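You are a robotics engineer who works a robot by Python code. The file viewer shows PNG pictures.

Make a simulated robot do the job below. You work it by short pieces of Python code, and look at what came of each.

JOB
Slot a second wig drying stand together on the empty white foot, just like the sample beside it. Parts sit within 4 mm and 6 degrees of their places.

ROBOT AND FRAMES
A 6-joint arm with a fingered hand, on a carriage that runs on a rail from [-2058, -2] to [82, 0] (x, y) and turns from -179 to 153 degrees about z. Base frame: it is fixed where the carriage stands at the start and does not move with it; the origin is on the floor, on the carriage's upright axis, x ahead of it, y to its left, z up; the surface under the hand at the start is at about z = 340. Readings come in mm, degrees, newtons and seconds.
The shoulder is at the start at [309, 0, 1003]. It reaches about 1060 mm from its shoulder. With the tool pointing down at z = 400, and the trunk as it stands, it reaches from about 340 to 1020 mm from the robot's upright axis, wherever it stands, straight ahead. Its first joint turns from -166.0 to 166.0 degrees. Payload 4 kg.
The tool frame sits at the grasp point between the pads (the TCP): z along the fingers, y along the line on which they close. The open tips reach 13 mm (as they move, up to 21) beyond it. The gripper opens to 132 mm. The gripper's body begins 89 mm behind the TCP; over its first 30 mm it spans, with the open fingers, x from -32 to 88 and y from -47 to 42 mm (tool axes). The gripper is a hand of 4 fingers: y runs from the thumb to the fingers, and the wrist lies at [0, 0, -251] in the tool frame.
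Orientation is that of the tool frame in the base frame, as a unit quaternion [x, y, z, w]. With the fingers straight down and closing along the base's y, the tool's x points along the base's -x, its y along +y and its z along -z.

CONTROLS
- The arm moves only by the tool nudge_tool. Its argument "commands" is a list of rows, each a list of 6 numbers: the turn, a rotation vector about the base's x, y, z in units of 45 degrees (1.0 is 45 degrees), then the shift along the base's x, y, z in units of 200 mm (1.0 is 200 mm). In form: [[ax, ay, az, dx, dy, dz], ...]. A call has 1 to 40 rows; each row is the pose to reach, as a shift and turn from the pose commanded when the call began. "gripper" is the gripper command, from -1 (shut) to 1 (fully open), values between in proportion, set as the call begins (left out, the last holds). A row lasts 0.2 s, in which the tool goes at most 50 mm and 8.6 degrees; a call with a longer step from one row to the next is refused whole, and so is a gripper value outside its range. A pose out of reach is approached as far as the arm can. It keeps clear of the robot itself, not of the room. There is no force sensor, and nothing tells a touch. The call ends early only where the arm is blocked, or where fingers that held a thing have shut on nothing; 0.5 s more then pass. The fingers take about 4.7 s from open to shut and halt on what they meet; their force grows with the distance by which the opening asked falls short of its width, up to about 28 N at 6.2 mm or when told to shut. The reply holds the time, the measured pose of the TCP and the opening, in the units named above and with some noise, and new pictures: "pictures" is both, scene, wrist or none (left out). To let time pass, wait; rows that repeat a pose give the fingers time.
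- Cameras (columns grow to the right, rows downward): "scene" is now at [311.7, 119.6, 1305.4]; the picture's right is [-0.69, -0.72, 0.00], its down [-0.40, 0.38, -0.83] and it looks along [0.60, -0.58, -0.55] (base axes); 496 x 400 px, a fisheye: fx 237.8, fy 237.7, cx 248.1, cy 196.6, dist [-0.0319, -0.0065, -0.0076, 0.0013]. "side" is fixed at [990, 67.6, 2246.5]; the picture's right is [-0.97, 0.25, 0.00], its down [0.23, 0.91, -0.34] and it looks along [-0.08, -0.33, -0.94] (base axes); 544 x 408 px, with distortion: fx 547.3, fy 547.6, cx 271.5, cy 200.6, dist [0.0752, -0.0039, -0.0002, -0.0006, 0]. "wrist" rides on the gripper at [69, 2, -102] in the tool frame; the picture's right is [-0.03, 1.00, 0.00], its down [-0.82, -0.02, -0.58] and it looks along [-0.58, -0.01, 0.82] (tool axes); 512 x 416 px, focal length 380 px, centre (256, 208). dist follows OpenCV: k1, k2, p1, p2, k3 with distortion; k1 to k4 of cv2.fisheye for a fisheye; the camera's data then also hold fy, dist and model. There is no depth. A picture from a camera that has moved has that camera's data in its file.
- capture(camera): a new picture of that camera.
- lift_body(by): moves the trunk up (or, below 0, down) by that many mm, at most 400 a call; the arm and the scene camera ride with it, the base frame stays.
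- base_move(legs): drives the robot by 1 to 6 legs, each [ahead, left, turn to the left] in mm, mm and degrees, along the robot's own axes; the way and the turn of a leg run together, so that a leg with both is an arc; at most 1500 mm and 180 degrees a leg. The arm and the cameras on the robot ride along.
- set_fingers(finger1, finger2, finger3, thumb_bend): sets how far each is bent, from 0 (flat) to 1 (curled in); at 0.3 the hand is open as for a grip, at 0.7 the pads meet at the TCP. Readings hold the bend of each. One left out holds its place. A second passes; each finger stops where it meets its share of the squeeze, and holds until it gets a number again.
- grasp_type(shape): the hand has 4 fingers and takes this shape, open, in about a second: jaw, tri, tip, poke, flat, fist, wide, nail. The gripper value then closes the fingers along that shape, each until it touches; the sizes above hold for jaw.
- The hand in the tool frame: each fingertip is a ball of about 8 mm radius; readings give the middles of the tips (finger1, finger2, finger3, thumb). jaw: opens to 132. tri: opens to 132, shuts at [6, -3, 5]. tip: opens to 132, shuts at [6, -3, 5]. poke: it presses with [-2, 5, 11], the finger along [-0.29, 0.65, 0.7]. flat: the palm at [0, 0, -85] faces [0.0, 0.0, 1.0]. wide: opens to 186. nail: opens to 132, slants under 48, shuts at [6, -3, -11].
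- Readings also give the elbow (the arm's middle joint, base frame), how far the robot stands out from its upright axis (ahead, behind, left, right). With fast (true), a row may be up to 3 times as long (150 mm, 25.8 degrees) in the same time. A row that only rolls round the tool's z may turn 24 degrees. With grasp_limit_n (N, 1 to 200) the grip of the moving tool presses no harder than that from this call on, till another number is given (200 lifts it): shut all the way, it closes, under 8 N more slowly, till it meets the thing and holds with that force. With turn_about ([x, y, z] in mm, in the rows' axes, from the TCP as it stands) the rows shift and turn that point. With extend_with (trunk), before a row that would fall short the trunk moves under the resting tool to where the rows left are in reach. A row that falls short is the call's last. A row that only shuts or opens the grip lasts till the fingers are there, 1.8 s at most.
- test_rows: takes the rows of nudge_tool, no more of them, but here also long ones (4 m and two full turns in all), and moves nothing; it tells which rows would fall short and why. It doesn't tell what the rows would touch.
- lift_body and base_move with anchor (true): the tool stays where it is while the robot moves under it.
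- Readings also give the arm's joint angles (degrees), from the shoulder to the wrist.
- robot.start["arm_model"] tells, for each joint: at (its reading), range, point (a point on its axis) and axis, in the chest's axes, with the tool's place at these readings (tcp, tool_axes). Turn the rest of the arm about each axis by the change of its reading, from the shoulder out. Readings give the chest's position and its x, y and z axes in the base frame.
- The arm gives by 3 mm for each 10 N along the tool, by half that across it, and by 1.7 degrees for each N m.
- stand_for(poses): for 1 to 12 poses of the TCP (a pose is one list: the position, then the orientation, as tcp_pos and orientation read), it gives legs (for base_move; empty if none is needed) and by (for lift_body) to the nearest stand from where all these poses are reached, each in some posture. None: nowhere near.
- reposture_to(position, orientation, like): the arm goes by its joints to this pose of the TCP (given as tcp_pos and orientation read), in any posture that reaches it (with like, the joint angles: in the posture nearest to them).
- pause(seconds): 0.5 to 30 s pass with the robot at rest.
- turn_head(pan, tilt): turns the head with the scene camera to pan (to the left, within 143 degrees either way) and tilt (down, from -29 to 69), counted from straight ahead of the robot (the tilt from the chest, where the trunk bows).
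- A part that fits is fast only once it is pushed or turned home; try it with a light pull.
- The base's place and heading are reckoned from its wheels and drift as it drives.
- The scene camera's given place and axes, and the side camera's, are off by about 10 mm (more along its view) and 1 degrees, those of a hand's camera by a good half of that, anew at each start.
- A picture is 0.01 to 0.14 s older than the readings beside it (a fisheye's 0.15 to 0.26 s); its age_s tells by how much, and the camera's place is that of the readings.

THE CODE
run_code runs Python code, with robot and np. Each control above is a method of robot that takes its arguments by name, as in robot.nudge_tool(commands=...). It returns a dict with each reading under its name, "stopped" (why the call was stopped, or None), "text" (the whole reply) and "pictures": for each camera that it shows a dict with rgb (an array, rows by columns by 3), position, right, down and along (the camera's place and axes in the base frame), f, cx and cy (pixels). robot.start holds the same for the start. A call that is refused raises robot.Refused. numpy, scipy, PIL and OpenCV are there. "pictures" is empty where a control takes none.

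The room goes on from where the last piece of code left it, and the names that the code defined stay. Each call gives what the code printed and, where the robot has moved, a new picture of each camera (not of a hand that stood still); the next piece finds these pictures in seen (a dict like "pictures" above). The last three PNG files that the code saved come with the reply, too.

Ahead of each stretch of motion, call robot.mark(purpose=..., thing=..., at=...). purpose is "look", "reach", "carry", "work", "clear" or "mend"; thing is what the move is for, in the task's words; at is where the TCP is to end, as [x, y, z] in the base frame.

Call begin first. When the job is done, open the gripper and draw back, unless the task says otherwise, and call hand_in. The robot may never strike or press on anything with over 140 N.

Request:
begin()

```text
The code runs in /workdir/runs/start0.
clock: 0.0
tcp_pos: [735.7, 139.9, 1071.6]
orientation: [0.0, 1.0, 0.001, -0.001]
gripper_width: 131.9
shape: jaw
bend: [0.3, 0.3, 0.3, 0.3]
fingertips: [[18.4, 73.7, 4.9], [-17.6, 74.0, 5.6], [-17.8, -73.6, 4.3], [17.4, -74.0, 4.9]]
joint angles: [-18.1, 5.9, 0.0, 105.1, 0.0, 68.9, -71.9]
elbow: [388.0, 26.9, 1420.8]
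trunk travel left (down, up): [-317.0, 311.0]
robot x, y, heading: [-0.9, 0.4, 0.1]
stands out: [788.0, 2288.0, 238.0, 238.0]
chest position: [308.5, 0.9, 1002.4]
chest axes: [[1.0, 0.0, 0.0], [0.0, 1.0, 0.0], [0.0, 0.0, 1.0]]
head pan, tilt: [-44.0, 33.6]
at 0 s; pictures: scene, wrist, side
```

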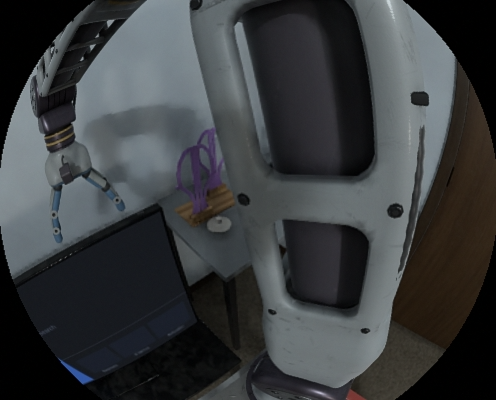

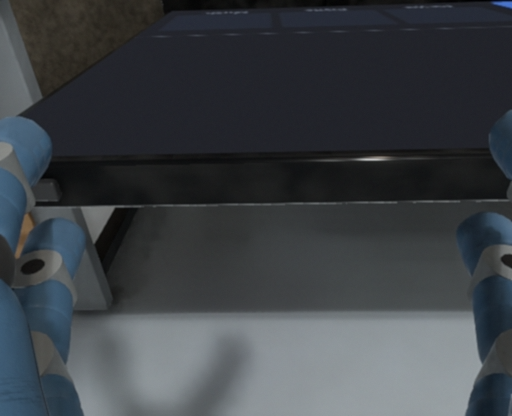

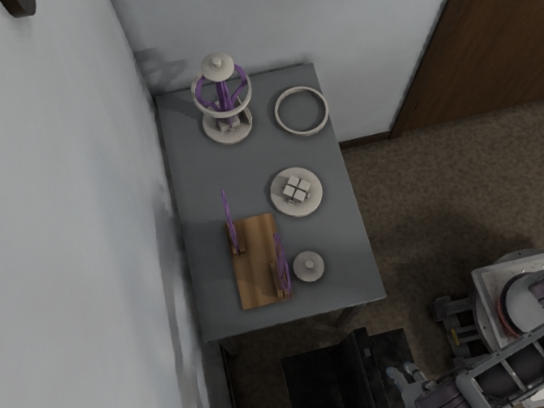

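```python
from PIL import Image
import cv2, json
s=robot.start
for k,v in s.items():
    if k not in('pictures',): print(k, v)
for c,p in s['pictures'].items():
    print(c,{k:v for k,v in p.items() if k!='rgb'}, p['rgb'].shape)
def crop(p,box,sc,name):
    im=Image.fromarray(p['rgb'] if isinstance(p,dict) else p).crop(box)
    im=im.resize((int(im.width*sc),int(im.height*sc)),Image.BICUBIC); im.save(name)
crop(s['pictures']['side'],(150,30,400,330),4,'a.png')
crop(s['pictures']['scene'],(150,100,300,290),5,'b.png')
```

```text
stopped None
text clock: 0.0
tcp_pos: [735.7, 139.9, 1071.6]
orientation: [0.0, 1.0, 0.001, -0.001]
gripper_width: 131.9
shape: jaw
bend: [0.3, 0.3, 0.3, 0.3]
fingertips: [[18.4, 73.7, 4.9], [-17.6, 74.0, 5.6], [-17.8, -73.6, 4.3], [17.4, -74.0, 4.9]]
joint angles: [-18.1, 5.9, 0.0, 105.1, 0.0, 68.9, -71.9]
elbow: [388.0, 26.9, 1420.8]
trunk travel left (down, up): [-317.0, 311.0]
robot x, y, heading: [-0.9, 0.4, 0.1]
stands out: [788.0, 2288.0, 238.0, 238.0]
chest position: [308.5, 0.9, 1002.4]
chest axes: [[1.0, 0.0, 0.0], [0.0, 1.0, 0.0], [0.0, 0.0, 1.0]]
head pan, tilt: [-44.0, 33.6]
clock 0.0
tcp_pos [735.7, 139.9, 1071.6]
orientation [0.0, 1.0, 0.001, -0.001]
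gripper_width 131.9
shape jaw
bend [0.3, 0.3, 0.3, 0.3]
fingertips [[18.4, 73.7, 4.9], [-17.6, 74.0, 5.6], [-17.8, -73.6, 4.3], [17.4, -74.0, 4.9]]
joint angles [-18.1, 5.9, 0.0, 105.1, 0.0, 68.9, -71.9]
elbow [388.0, 26.9, 1420.8]
trunk travel left (down, up) [-317.0, 311.0]
robot x, y, heading [-0.9, 0.4, 0.1]
stands out [788.0, 2288.0, 238.0, 238.0]
chest position [308.5, 0.9, 1002.4]
chest axes [[1.0, 0.0, 0.0], [0.0, 1.0, 0.0], [0.0, 0.0, 1.0]]
head pan, tilt [-44.0, 33.6]
arm_model {'at': [-18.1, 5.92, 0.0, 105.12, -0.01, 68.95, -71.89], 'range': [[-164.0, 164.0], [-84.0, 118.0], [0.0, 0.0], [2.0, 147.0], [-164.0, 164.0], [-115.0, 115.0], [-172.0, 172.0]], 'point': [[0.0, 0.0, -162.5], [0.0, 0.0, 0.0], [12.5, 4.1, 126.5], [79.5, 26.0, 417.6], [199.9, 65.3, 411.8], [426.7, 139.4, 319.9], [426.7, 139.4, 249.9]], 'axis': [[0.0, 0.0, -1.0], [-0.3106, 0.9505, 0.0], [0.0, 0.0, 0.0], [-0.3106, 0.9505, 0.0], [0.8871, 0.2899, -0.3591], [-0.3107, 0.9505, -0.0001], [0.0001, -0.0001, -1.0]], 'slides': [False, False, False, False, False, False, False], 'tcp': [426.7, 139.4, 68.6], 'tool_axes': [[-1.0, 0.0002, -0.0001], [0.0002, 1.0, -0.0001], [0.0001, -0.0001, -1.0]]}
scene {'position': array([ 311.7,  119.6, 1305.4]), 'right': array([-0.6945, -0.7195,  0.    ]), 'down': array([-0.3981,  0.3843, -0.833 ]), 'along': array([ 0.5993, -0.5785, -0.5533]), 'f': 237.8, 'cx': 248.1, 'cy': 196.6, 'fy': 237.7, 'dist': array([-0.0319, -0.0065, -0.0076,  0.0013]), 'model': 'fisheye', 'age_s': 0.219} (400, 496, 3)
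wrist {'position': array([ 665.2,  142.6, 1173.1]), 'right': array([2.350e-02, 9.998e-01, 4.000e-04]), 'down': array([ 0.8165, -0.0193,  0.5771]), 'along': array([ 0.5769, -0.0132, -0.8168]), 'f': 380.2, 'cx': 256.0, 'cy': 208.0, 'age_s': 0.04} (416, 512, 3)
side {'position': array([ 990. ,   67.6, 2246.5]), 'right': array([-0.9694,  0.2455,  0.    ]), 'down': array([ 0.2311,  0.9126, -0.3373]), 'along': array([-0.0828, -0.327 , -0.9414]), 'f': 547.3, 'cx': 271.5, 'cy': 200.6, 'fy': 547.6, 'dist': array([ 0.0752, -0.0039, -0.0002, -0.0006,  0.    ]), 'model': 'radial', 'age_s': 0.051} (408, 544, 3)
at 0 s; pictures: a.png, b.png
```

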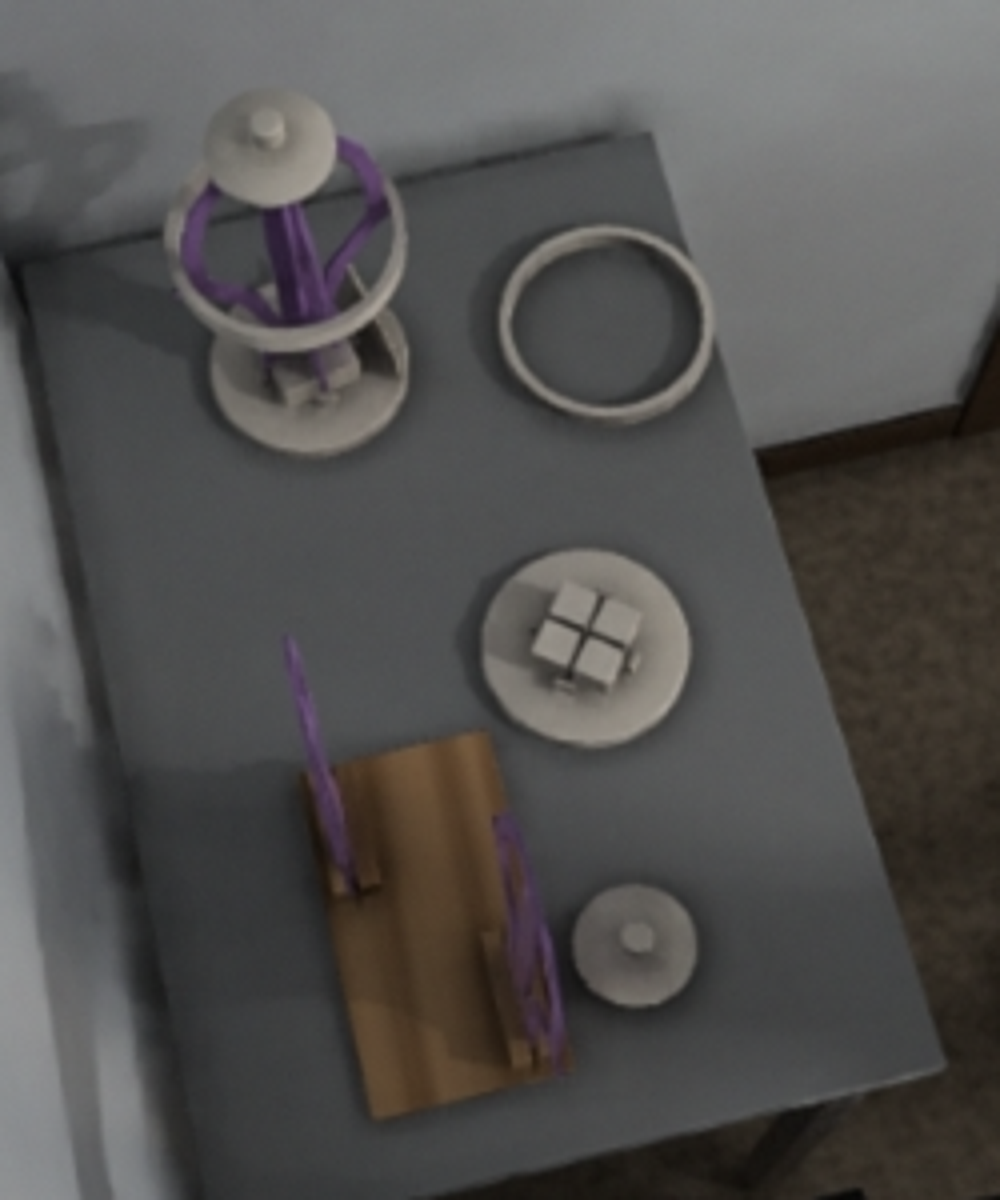

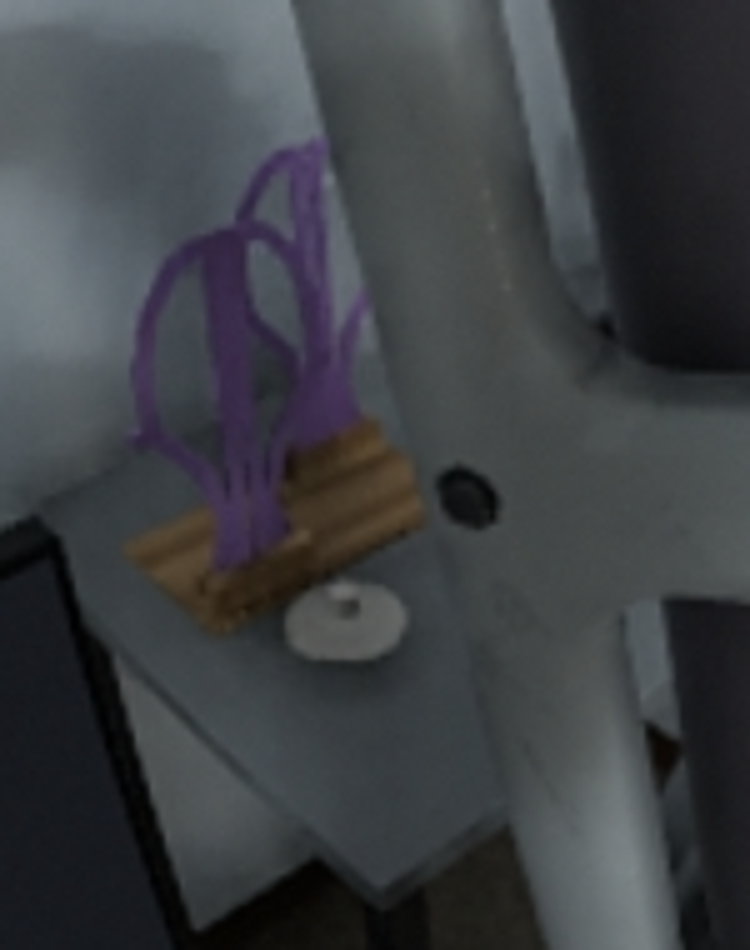

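```python
from scipy.spatial.transform import Rotation as Rot
np.set_printoptions(precision=2,suppress=True,linewidth=150)
def camR(p): return np.array([p['right'],p['down'],p['along']],float)
def K(p): return np.array([[p['f'],0,p['cx']],[0,p.get('fy',p['f']),p['cy']],[0,0,1.]])
def ray(p,uv):
    uv=np.array(uv,float).reshape(-1,1,2)
    m=p.get('model')
    if m=='fisheye': n=cv2.fisheye.undistortPoints(uv,K(p),np.array(p['dist'],float).reshape(4,1))
    elif m=='radial': n=cv2.undistortPoints(uv,K(p),np.array(p['dist'],float))
    else: n=cv2.undistortPoints(uv,K(p),None)
    n=n.reshape(-1,2); d=np.c_[n,np.ones(len(n))]@camR(p)
    d/=np.linalg.norm(d,axis=1,keepdims=True)
    return d.squeeze()
def proj(p,X):
    X=np.array(X,float).reshape(-1,3); c=(X-p['position'])@camR(p).T
    m=p.get('model'); z=np.zeros(3)
    if m=='fisheye': uv=cv2.fisheye.projectPoints(c.reshape(-1,1,3),z,z,K(p),np.array(p['dist'],float).reshape(4,1))[0]
    elif m=='radial': uv=cv2.projectPoints(c,z,z,K(p),np.array(p['dist'],float))[0]
    else: uv=c[:,:2]/c[:,2:]*[p['f'],p.get('fy',p['f'])]+[p['cx'],p['cy']]
    return uv.reshape(-1,2).squeeze()
def onz(p,uv,z):
    d=np.atleast_2d(ray(p,uv)); t=(z-p['position'][2])/d[:,2]
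    return (p['position']+d*t[:,None]).squeeze()
def tri(obs):
    A=np.zeros((3,3));b=np.zeros(3)
    for p,uv in obs:
        d=ray(p,uv);M=np.eye(3)-np.outer(d,d);A+=M;b+=M@p['position']
    X=np.linalg.solve(A,b)
    return X,[round(float(np.linalg.norm(np.cross(X-p['position'],ray(p,uv)))),1) for p,uv in obs]
S0=s['pictures']['side'];C0=s['pictures']['scene']
sa=lambda x,y:(150+x/4-.375,30+y/4-.375); sb=lambda x,y:(150+x/5-.4,100+y/5-.4)
print('corner',tri([(S0,sa(943,1067)),(C0,sb(385,895))]))
print('capknob',tri([(S0,sa(639,935)),(C0,sb(343,590))]))
print('board',tri([(S0,sa(375,1118)),(C0,sb(125,548))]))
print('board',tri([(S0,sa(489,733)),(C0,sb(425,515))]))
for z in (700,740):
  print(z)
  for n,uv in dict(c1=(943,1067),c2=(650,133),c3=(20,265),foot=(586,647),ring=(607,322),sample=(310,365),cap=(635,945),b1=(375,1118),b2=(489,733),b3=(303,775)).items():
    print(n,onz(S0,sa(*uv),z))
```

```text
corner (array([ 632.44, -106.44,  779.94]), [2.1, 2.1])
capknob (array([ 811.56, -229.39,  824.03]), [1.4, 1.4])
board (array([1007.98, -163.99,  784.09]), [0.6, 0.6])
board (array([ 879.39, -383.51,  784.97]), [21.9, 21.9])
700
c1 [ 613.79 -113.89  700.  ]
c2 [ 606.98 -901.81  700.  ]
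c3 [1129.15 -906.31  700.  ]
foot [ 774.64 -480.    700.  ]
ring [ 686.73 -742.59  700.  ]
sample [ 924.21 -763.22  700.  ]
cap [ 800.1  -250.39  700.  ]
b1 [1009.17 -176.73  700.  ]
b2 [ 862.42 -431.69  700.  ]
b3 [1003.66 -433.77  700.  ]
740
c1 [ 623.52 -109.19  740.  ]
c2 [ 616.88 -876.74  740.  ]
c3 [1125.55 -881.12  740.  ]
foot [ 780.21 -465.83  740.  ]
ring [ 694.57 -721.64  740.  ]
sample [ 925.92 -741.73  740.  ]
cap [ 805.01 -242.17  740.  ]
b1 [1008.68 -170.41  740.  ]
b2 [ 865.72 -418.78  740.  ]
b3 [1003.3 -420.8  740. ]
at 0 s; pictures: none, as the robot has not moved
```

```python
def cap(c,n=8):
    ps=[robot.capture(camera=c) for _ in range(n)]
    pics=[r['pictures'][c] for r in ps]
    p=dict(pics[-1]); f=np.mean([q['rgb'].astype(float) for q in pics],0)
    p['f32']=f; p['rgb']=np.clip(f+.5,0,255).astype(np.uint8)
    for k in('position','right','down','along'): p[k]=np.mean([q[k] for q in pics],0)
    p['reads']=[{k:v for k,v in r.items() if k!='pictures'} for r in ps]
    p['std']=np.std([q['rgb'].astype(float) for q in pics],0).mean()
    return p
S1=cap('side',12);C1=cap('scene',12);W1=cap('wrist',4)
print(S1['std'],C1['std'],W1['std']);print(S1['reads'][0]);print(W1['reads'][-1])
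def crop(p,box,sc,name,gain=1.0,gam=1.0):
    a=p.get('f32',p['rgb']) if isinstance(p,dict) else p
    a=np.asarray(a,np.float32)[box[1]:box[3],box[0]:box[2]]
    a=cv2.resize(a,None,fx=sc,fy=sc,interpolation=cv2.INTER_CUBIC)
    a=np.clip(255*(np.clip(a,0,255)/255*gain)**gam,0,255).astype(np.uint8)
    if name: Image.fromarray(a).save(name)
    return a
crop(S1,(180,45,280,150),10,'a.png',1.4)
crop(S1,(255,155,335,225),12,'b.png',1.4)
crop(C1,(165,120,245,240),9,'c.png',1.6)
```

```text
0.7342439645282862 0.6830075938893622 4.367316059411156
{'stopped': None, 'text': 'taken', 'taken': ''}
{'stopped': None, 'text': 'taken', 'taken': ''}
at 0 s; pictures: a.png, b.png, c.png
```

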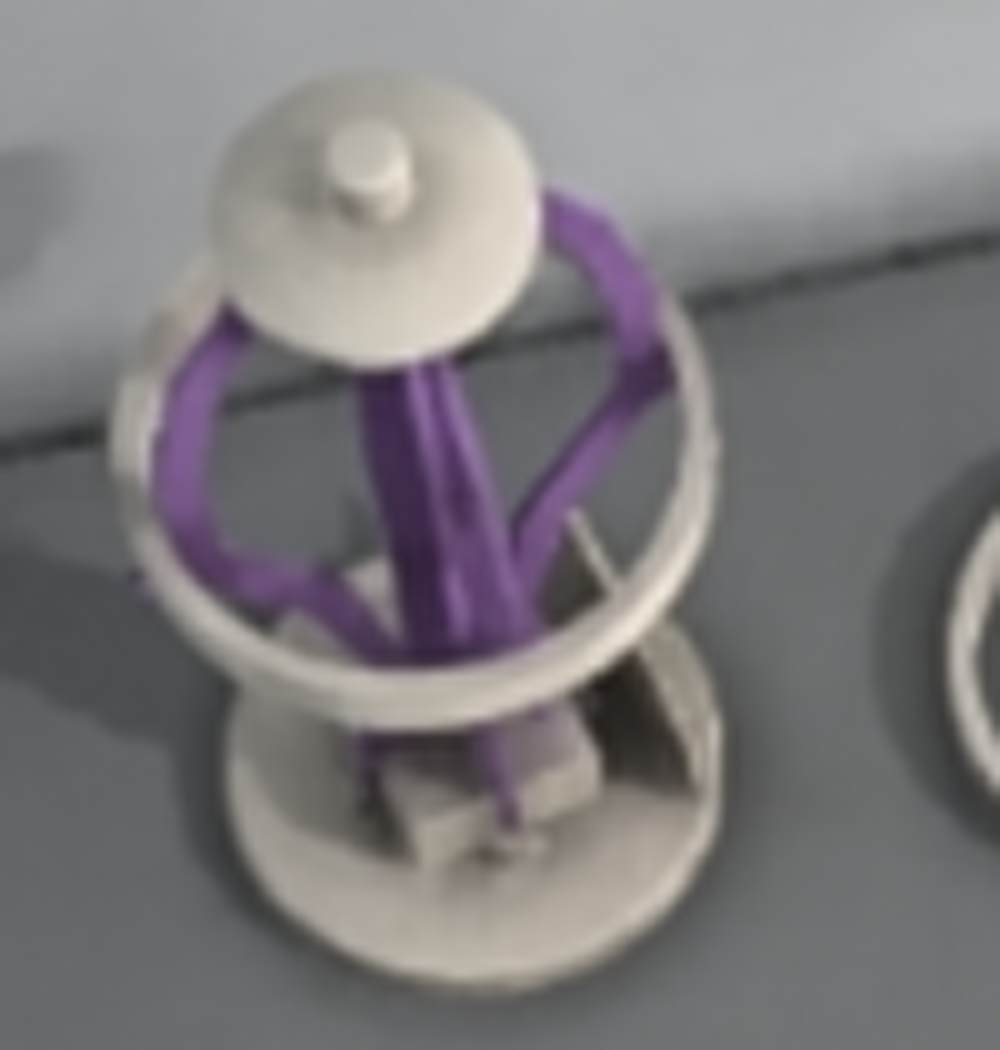

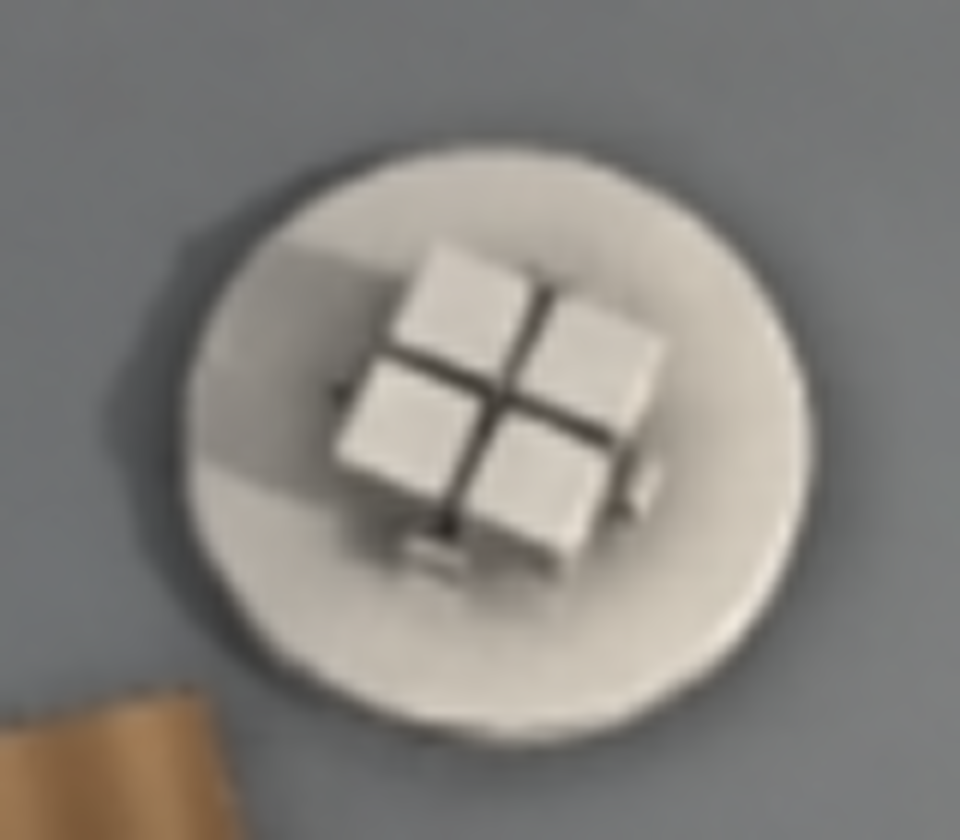

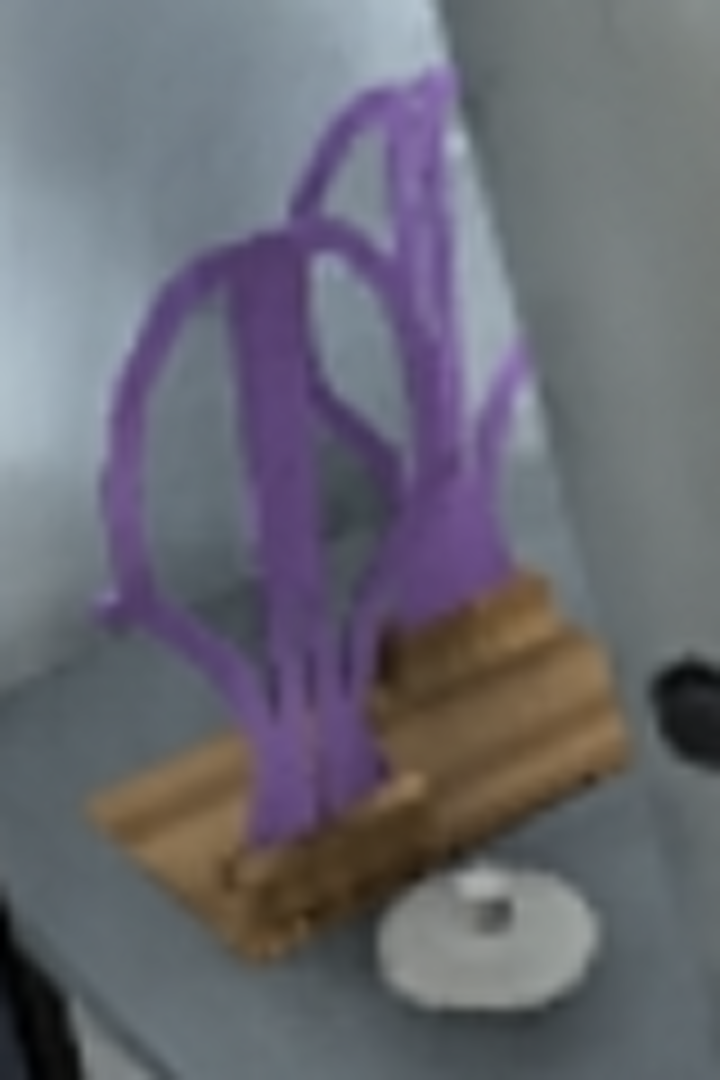

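```python
crop(S1,(205,180,335,315),8,'a.png',1.5)
crop(S1,(260,240,544,408),4,'b.png',1.8)
sc=lambda x,y:(165+x/9-.45,120+y/9-.45)
def onx(p,uv,x):
    d=np.atleast_2d(ray(p,uv)); t=(x-p['position'][0])/d[:,0]
    return (p['position']+d*t[:,None]).squeeze()
print('A base',onz(S0,sa(357,885),815),'B base',onz(S0,sa(537,1045),815))
print('A top',onx(C1,sc(412,85),985),'B top',onx(C1,sc(270,232),885))
print('B lug',onx(C1,sc(100,605),885))
# TV top
for z in (980,1000,1020): print(z,onz(W1,[(60,160),(500,150),(60,205),(500,200)],z),onz(C1,[(160,205),(15,278)],z))
```

```text
A base [ 984.29 -312.1   815.  ] B base [ 894.27 -178.38  815.  ]
A top [ 985.   -344.37 1057.19] B top [ 885.   -214.99 1058.09]
B lug [ 885.   -132.8   950.25]
980 [[765.39  28.42 980.  ]
 [764.98 277.38 980.  ]
 [796.43  18.39 980.  ]
 [799.14 289.13 980.  ]] [[788.23 -38.09 980.  ]
 [797.45 421.95 980.  ]]
1000 [[ 755.01   40.25 1000.  ]
 [ 754.65  263.42 1000.  ]
 [ 782.84   31.25 1000.  ]
 [ 785.27  273.96 1000.  ]] [[ 758.94  -28.4  1000.  ]
 [ 767.59  403.37 1000.  ]]
1020 [[ 744.64   52.07 1020.  ]
 [ 744.31  249.46 1020.  ]
 [ 769.25   44.12 1020.  ]
 [ 771.39  258.78 1020.  ]] [[ 729.65  -18.71 1020.  ]
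 [ 737.74  384.78 1020.  ]]
at 0 s; pictures: a.png, b.png
```

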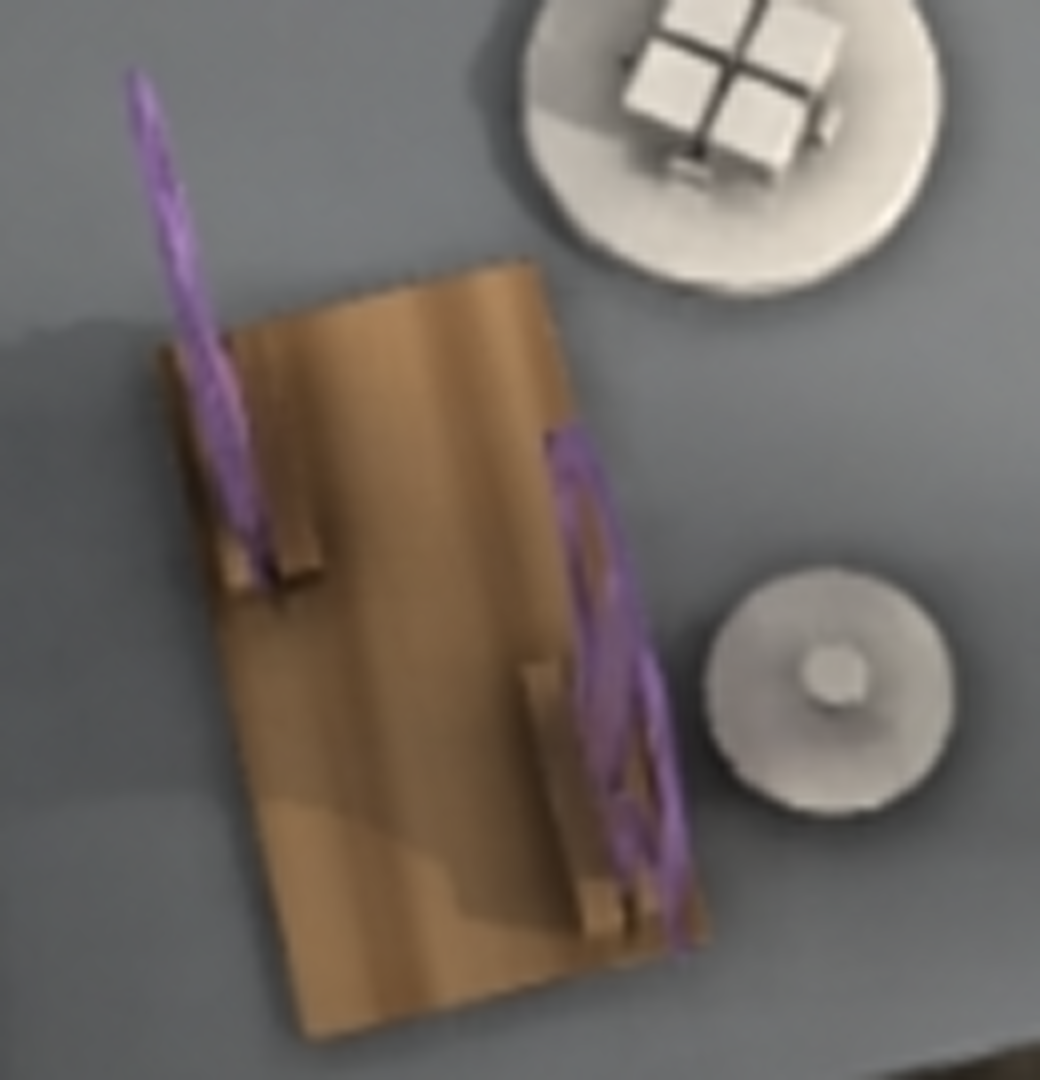

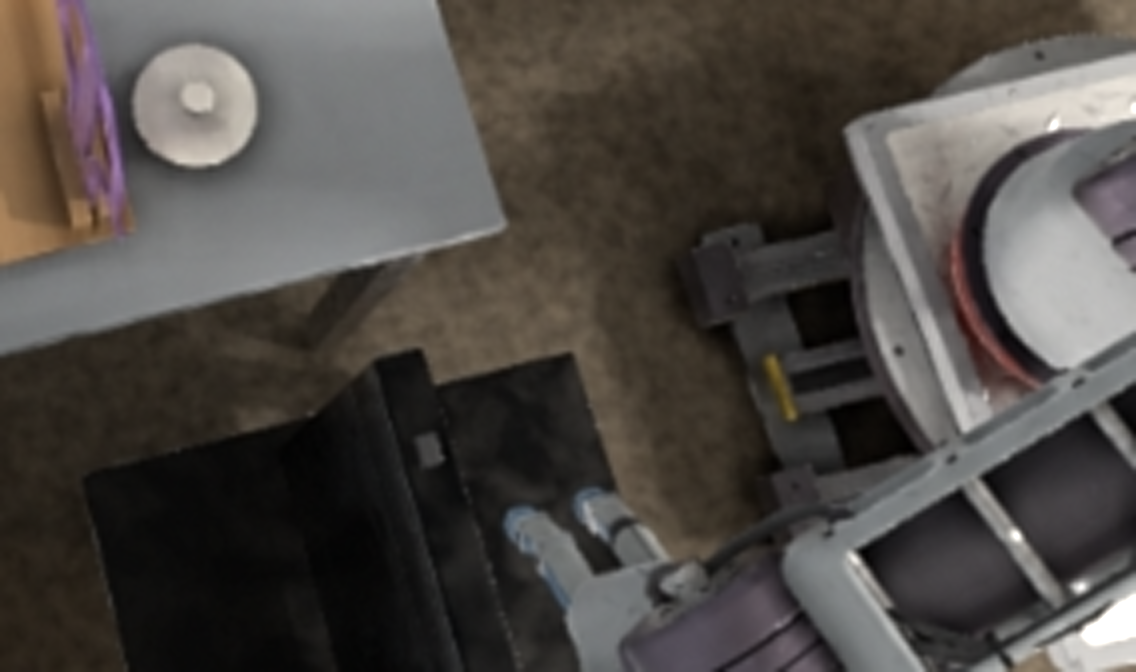

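```python
sf=lambda x,y:(255+(x+.5)/12-.5,155+(y+.5)/12-.5)
P=onz(S1,[sf(547,288),sf(452,503),sf(385,350),sf(615,445),sf(498,396)],820)
print(P)
for a,b in((0,1),(2,3)):
    d=P[b]-P[a];print(np.degrees(np.arctan2(d[1],d[0])),np.linalg.norm(d))
def Q(az):  # tool down, tool x along azimuth az
    a=np.radians(az);x=np.array([np.cos(a),np.sin(a),0]);z=np.array([0,0,-1.]);return Rot.from_matrix(np.c_[x,np.cross(z,x),z])
poses=[[985,-345,1050,*Q(90).as_quat()],[985,-345,1150,*Q(90).as_quat()],[785,-452,1370,*Q(52).as_quat()],[702,-702,790,*Q(90).as_quat()],[810,-232,810,*Q(90).as_quat()]]
print(robot.stand_for(poses=[[float(v) for v in p] for p in poses]))
```

```text
[[ 770.45 -471.92  820.  ]
 [ 805.81 -425.62  820.  ]
 [ 811.16 -466.17  820.  ]
 [ 765.46 -430.18  820.  ]
 [ 788.6  -448.6   820.  ]]
52.63456067705357 58.25537775259235
141.77881133225847 58.17660722188321
{'stopped': None, 'text': 'legs: [[85.5, 0.1, 0.0], [0.0, 0.0, -30.0]]\nby: 100.0', 'legs': [[85.5, 0.1, 0.0], [0.0, 0.0, -30.0]], 'by': 100.0, 'pictures': {}}
at 0 s; pictures: scene, wrist, side
```

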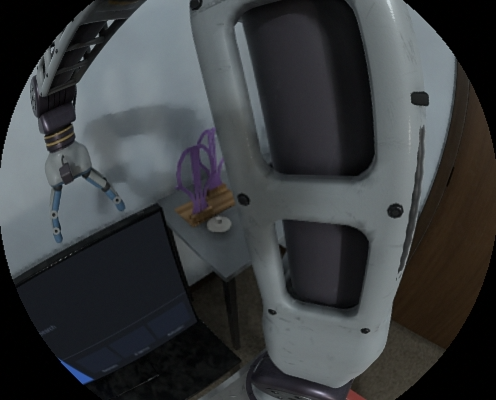

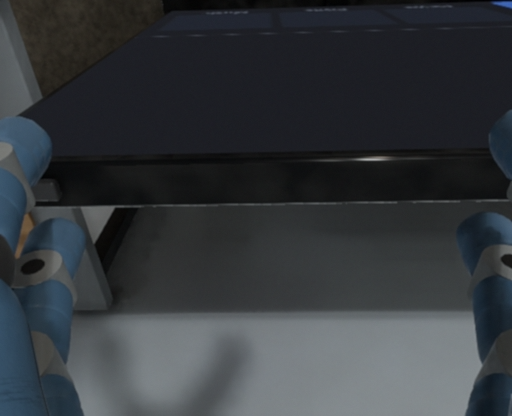

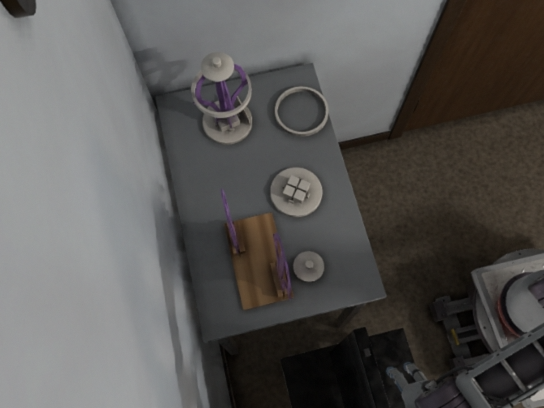

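```python
robot.mark(purpose='reach',thing='purple plate with the top slot (stand at the table)',at=[706,-410,1171])
r=robot.lift_body(by=100);print(r['text'])
C2=cap('scene',6);S2=cap('side',6)
r=robot.base_move(legs=[[80,0,0],[0,0,-44]]);print(r['text'])
last=r
```

```text
clock: 1.8
tcp_pos: [735.0, 139.8, 1170.5]
orientation: [0.0, 1.0, 0.001, -0.001]
gripper_width: 131.9
shape: jaw
bend: [0.3, 0.3, 0.3, 0.3]
fingertips: [[18.4, 73.7, 4.9], [-17.6, 74.0, 5.6], [-17.8, -73.6, 4.3], [17.4, -74.0, 4.9]]
joint angles: [-16.9, 10.0, 0.0, 100.0, 0.0, 70.0, -73.1]
elbow: [385.3, 32.7, 1509.1]
trunk travel left (down, up): [-417.0, 211.0]
robot x, y, heading: [-0.9, 0.4, 0.1]
stands out: [787.0, 2288.0, 238.0, 238.0]
chest position: [276.6, -0.6, 1100.6]
chest axes: [[1.0, 0.0, 0.0], [0.0, 1.0, 0.0], [0.0, 0.0, 1.0]]
head pan, tilt: [-44.0, 33.6]
clock: 4.8
tcp_pos: [698.5, -419.8, 1171.2]
orientation: [0.38, 0.925, 0.0, 0.001]
gripper_width: 131.9
shape: jaw
bend: [0.3, 0.3, 0.3, 0.3]
fingertips: [[18.4, 73.7, 4.9], [-17.6, 74.0, 5.6], [-17.8, -73.6, 4.3], [17.4, -74.0, 4.9]]
joint angles: [-16.9, 9.9, 0.0, 100.0, 0.1, 70.1, -73.2]
elbow: [376.0, -246.6, 1511.3]
trunk travel left (down, up): [-418.0, 210.0]
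robot x, y, heading: [76.4, -1.5, -45.0]
stands out: [787.0, 1769.0, 257.0, 1762.0]
chest position: [275.5, -195.0, 1100.7]
chest axes: [[0.7093, -0.7049, 0.0], [0.7049, 0.7093, 0.0001], [0.0, -0.0001, 1.0]]
head pan, tilt: [-44.0, 33.6]
at 5 s; pictures: scene, wrist, side
```

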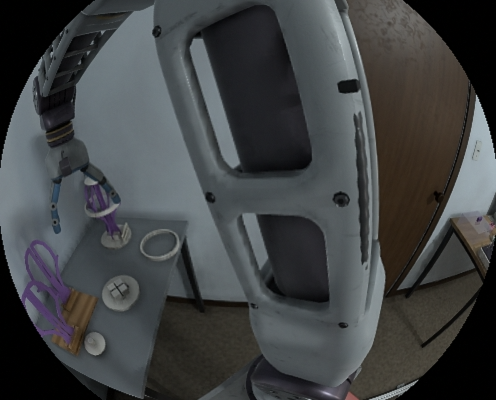

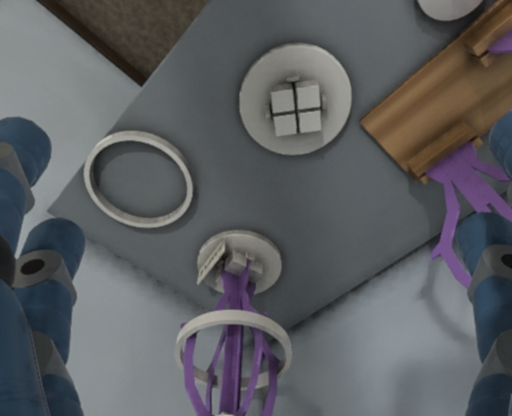

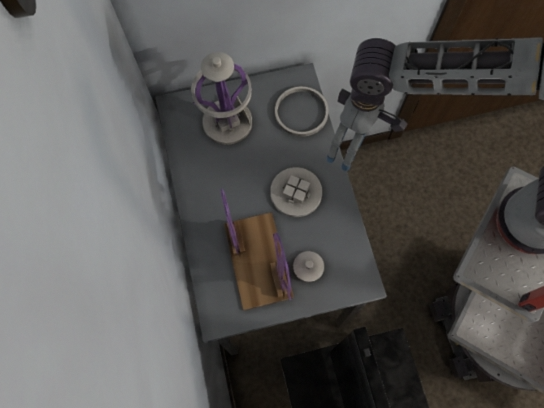

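```python
C3a=cap('scene',6)
robot.mark(purpose='look',thing='sample stand and the parts',at=[698,-420,1171])
r=robot.turn_head(pan=8,tilt=35);last=r
print(r['tcp_pos'],r['orientation'])
def look(n=8):
    return dict(scene=cap('scene',n),side=cap('side',n),wrist=cap('wrist',2*n))
L={}
L[3]=look()
for c,p in L[3].items(): print(c,p['position'],camR(p).round(4).tolist())
print([robot.capture(camera='wrist')['pictures']['wrist']['position'] for _ in range(4)])
crop(L[3]['scene'],(110,130,360,370),4.5,'a.png',1.5)
crop(L[3]['wrist'],(165,220,305,416),6,'b.png',1.4)
crop(L[3]['wrist'],(230,35,360,165),8,'c.png',1.4)
```

```text
[699.6, -418.6, 1172.0] [0.38, 0.925, -0.001, 0.0]
scene [ 439.6  -70.3 1402.4] [[-0.5977, -0.8017, 0.0], [-0.4605, 0.3433, -0.8186], [0.6562, -0.4893, -0.5744]]
side [ 990.    67.6 2246.5] [[-0.9694, 0.2455, 0.0], [0.2311, 0.9126, -0.3373], [-0.0828, -0.327, -0.9414]]
wrist [ 652.3 -367.2 1272.9] [[0.7234, 0.6904, 0.0007], [0.5629, -0.5904, 0.5784], [0.3997, -0.418, -0.8158]]
[array([ 652.3, -367.2, 1272.9]), array([ 652.3, -367.2, 1272.9]), array([ 652.3, -367.2, 1272.9]), array([ 652.3, -367.2, 1272.9])]
at 6 s; pictures: scene, wrist, side, a.png, b.png, c.png
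```

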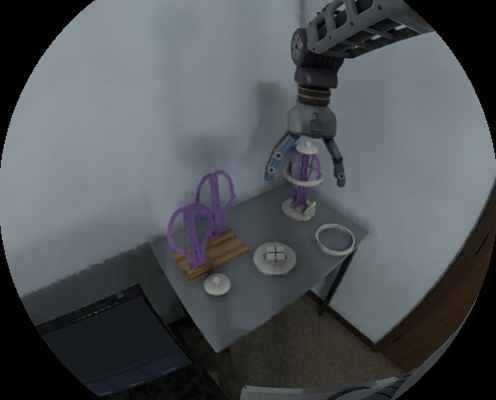

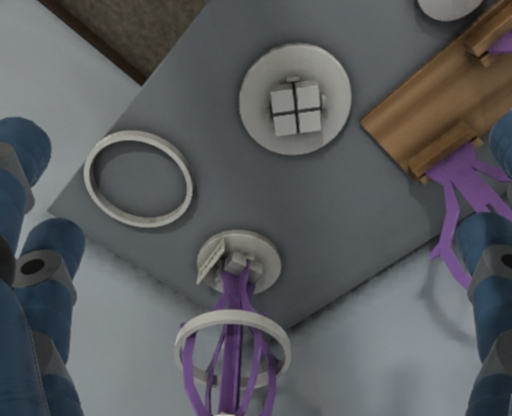

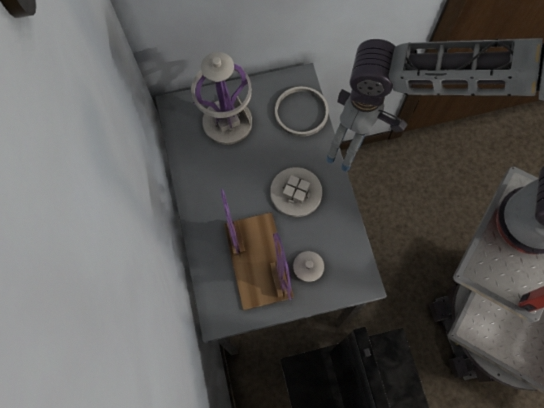

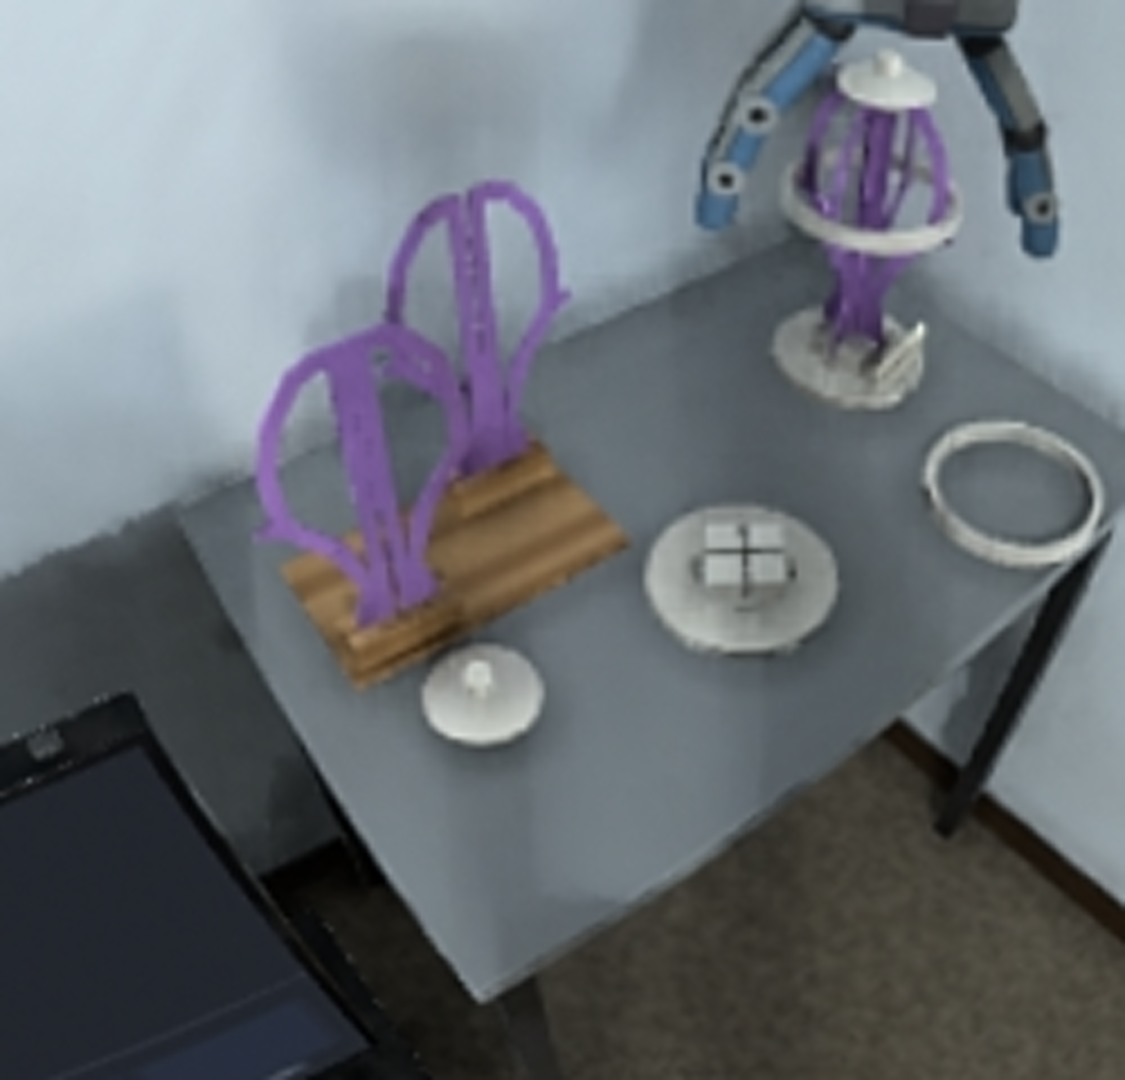

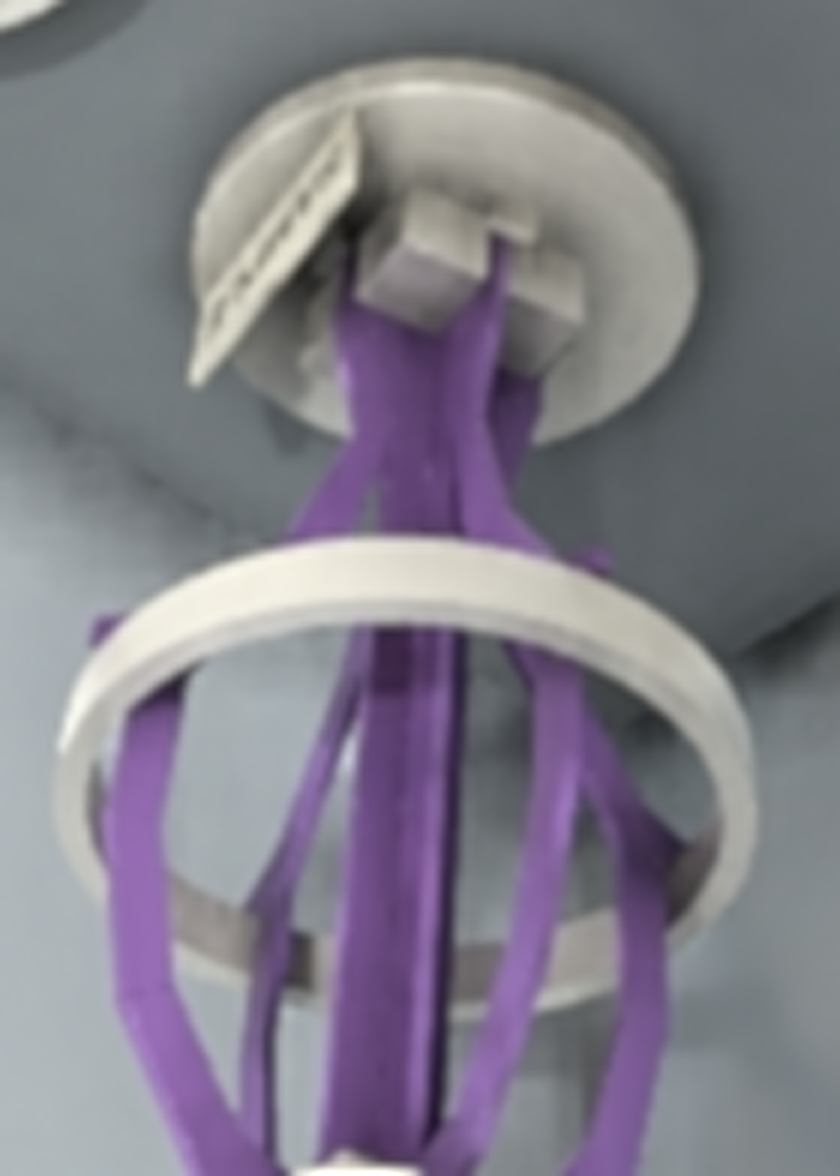

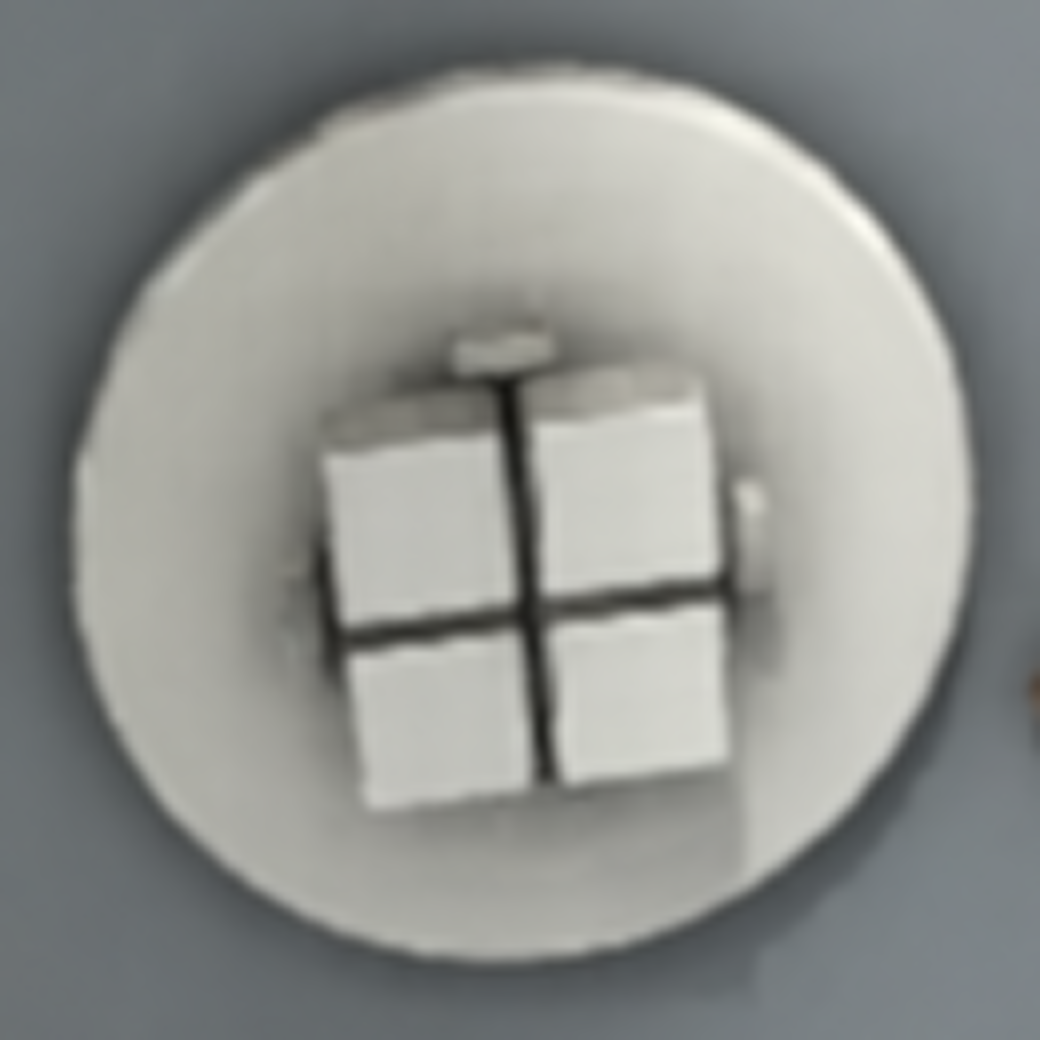

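```python
from scipy.spatial.transform import Slerp
from scipy.interpolate import PchipInterpolator
cmd=dict(p=np.array([699.05,-419.2,1171.6]),R=Q(135.3))
print((Rot.from_quat(last['orientation'])*cmd['R'].inv()).as_rotvec(degrees=True))
def plan(wps,v=35,w=6,smooth=True,nmin=1):
    P=[cmd['p']]+[np.array(p,float) for p,_ in wps];Rs=[cmd['R']]
    for _,R in wps: Rs.append(Rs[-1] if R is None else R)
    rv=[(R*cmd['R'].inv()).as_rotvec(degrees=True) for R in Rs]
    X=np.c_[np.array(rv),np.array(P)-cmd['p']]
    d=[max(np.linalg.norm(X[i+1,3:]-X[i,3:])/v,np.linalg.norm(X[i+1,:3]-X[i,:3])/w,1e-3) for i in range(len(X)-1)]
    t=np.r_[0,np.cumsum(d)];f=PchipInterpolator(t,X)
    n=max(nmin,int(np.ceil(t[-1]*(1.25 if smooth else 1))))
    u=np.arange(1,n+1)/n
    if smooth and n>3: u=0.5*u+0.5*(3*u**2-2*u**3)
    Y=f(u*t[-1]);rows=np.c_[Y[:,:3]/45,Y[:,3:]/200]
    return rows,P[-1],Rs[-1]
LOG=[]
def go(wps,grip=None,v=35,w=6,smooth=True,nmin=1,hold=0,**kw):
    global last
    rows,p,R=plan(wps,v,w,smooth,nmin)
    rows=rows.tolist()+[rows[-1].tolist()]*hold
    if grip is not None: kw['gripper']=float(grip)
    r=robot.nudge_tool(commands=rows,**kw);last=r
    cmd['p']=p;cmd['R']=R
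    e=np.array(r['tcp_pos'])-p;er=(Rot.from_quat(r['orientation'])*R.inv()).as_rotvec(degrees=True)
    LOG.append((p,R,r))
    print('rows',len(rows),'stopped',r['stopped'],'tcp',r['tcp_pos'],'err',e,er,'w',r['gripper_width'],'chest',r['chest position'],'t',r['clock'])
    if r['stopped']: print(r['text'])
    return r
def snap(n=8):
    k=max(L)+1;L[k]=look(n);L[k]['r']=last;L[k]['cmd']=dict(cmd);print('view',k);return k
L[3]['r']=last;L[3]['cmd']=dict(cmd)
print(robot.test_rows(commands=plan([([850,-345,1172],Q(130)),([985,-345,1130],Q(90)),([985,-345,1045],Q(90))])[0].tolist())['text'])
robot.mark(purpose='reach',thing='purple plate with the top slot',at=[985,-345,1050])
go([([850,-350,1165],Q(128))])
k=snap()
crop(L[k]['wrist'],(0,0,512,416),2.3,'a.png',1.3)
```

```text
[-0.11  0.04  0.03]
every row is in reach
fingertips at the last pose, as now bent (base frame): [[1059.0, -327.0, 1040.0], [1059.0, -363.0, 1040.0], [911.0, -363.0, 1040.0], [911.0, -327.0, 1040.0]]
rows 6 stopped None tcp [848.3, -352.0, 1164.9] err [-1.7 -2.  -0.1] [-0.15 -0.05 -0.1 ] w 131.9 chest [275.8, -194.8, 1100.7] t 8.5
view 4
at 9 s; pictures: scene, wrist, side, a.png
```

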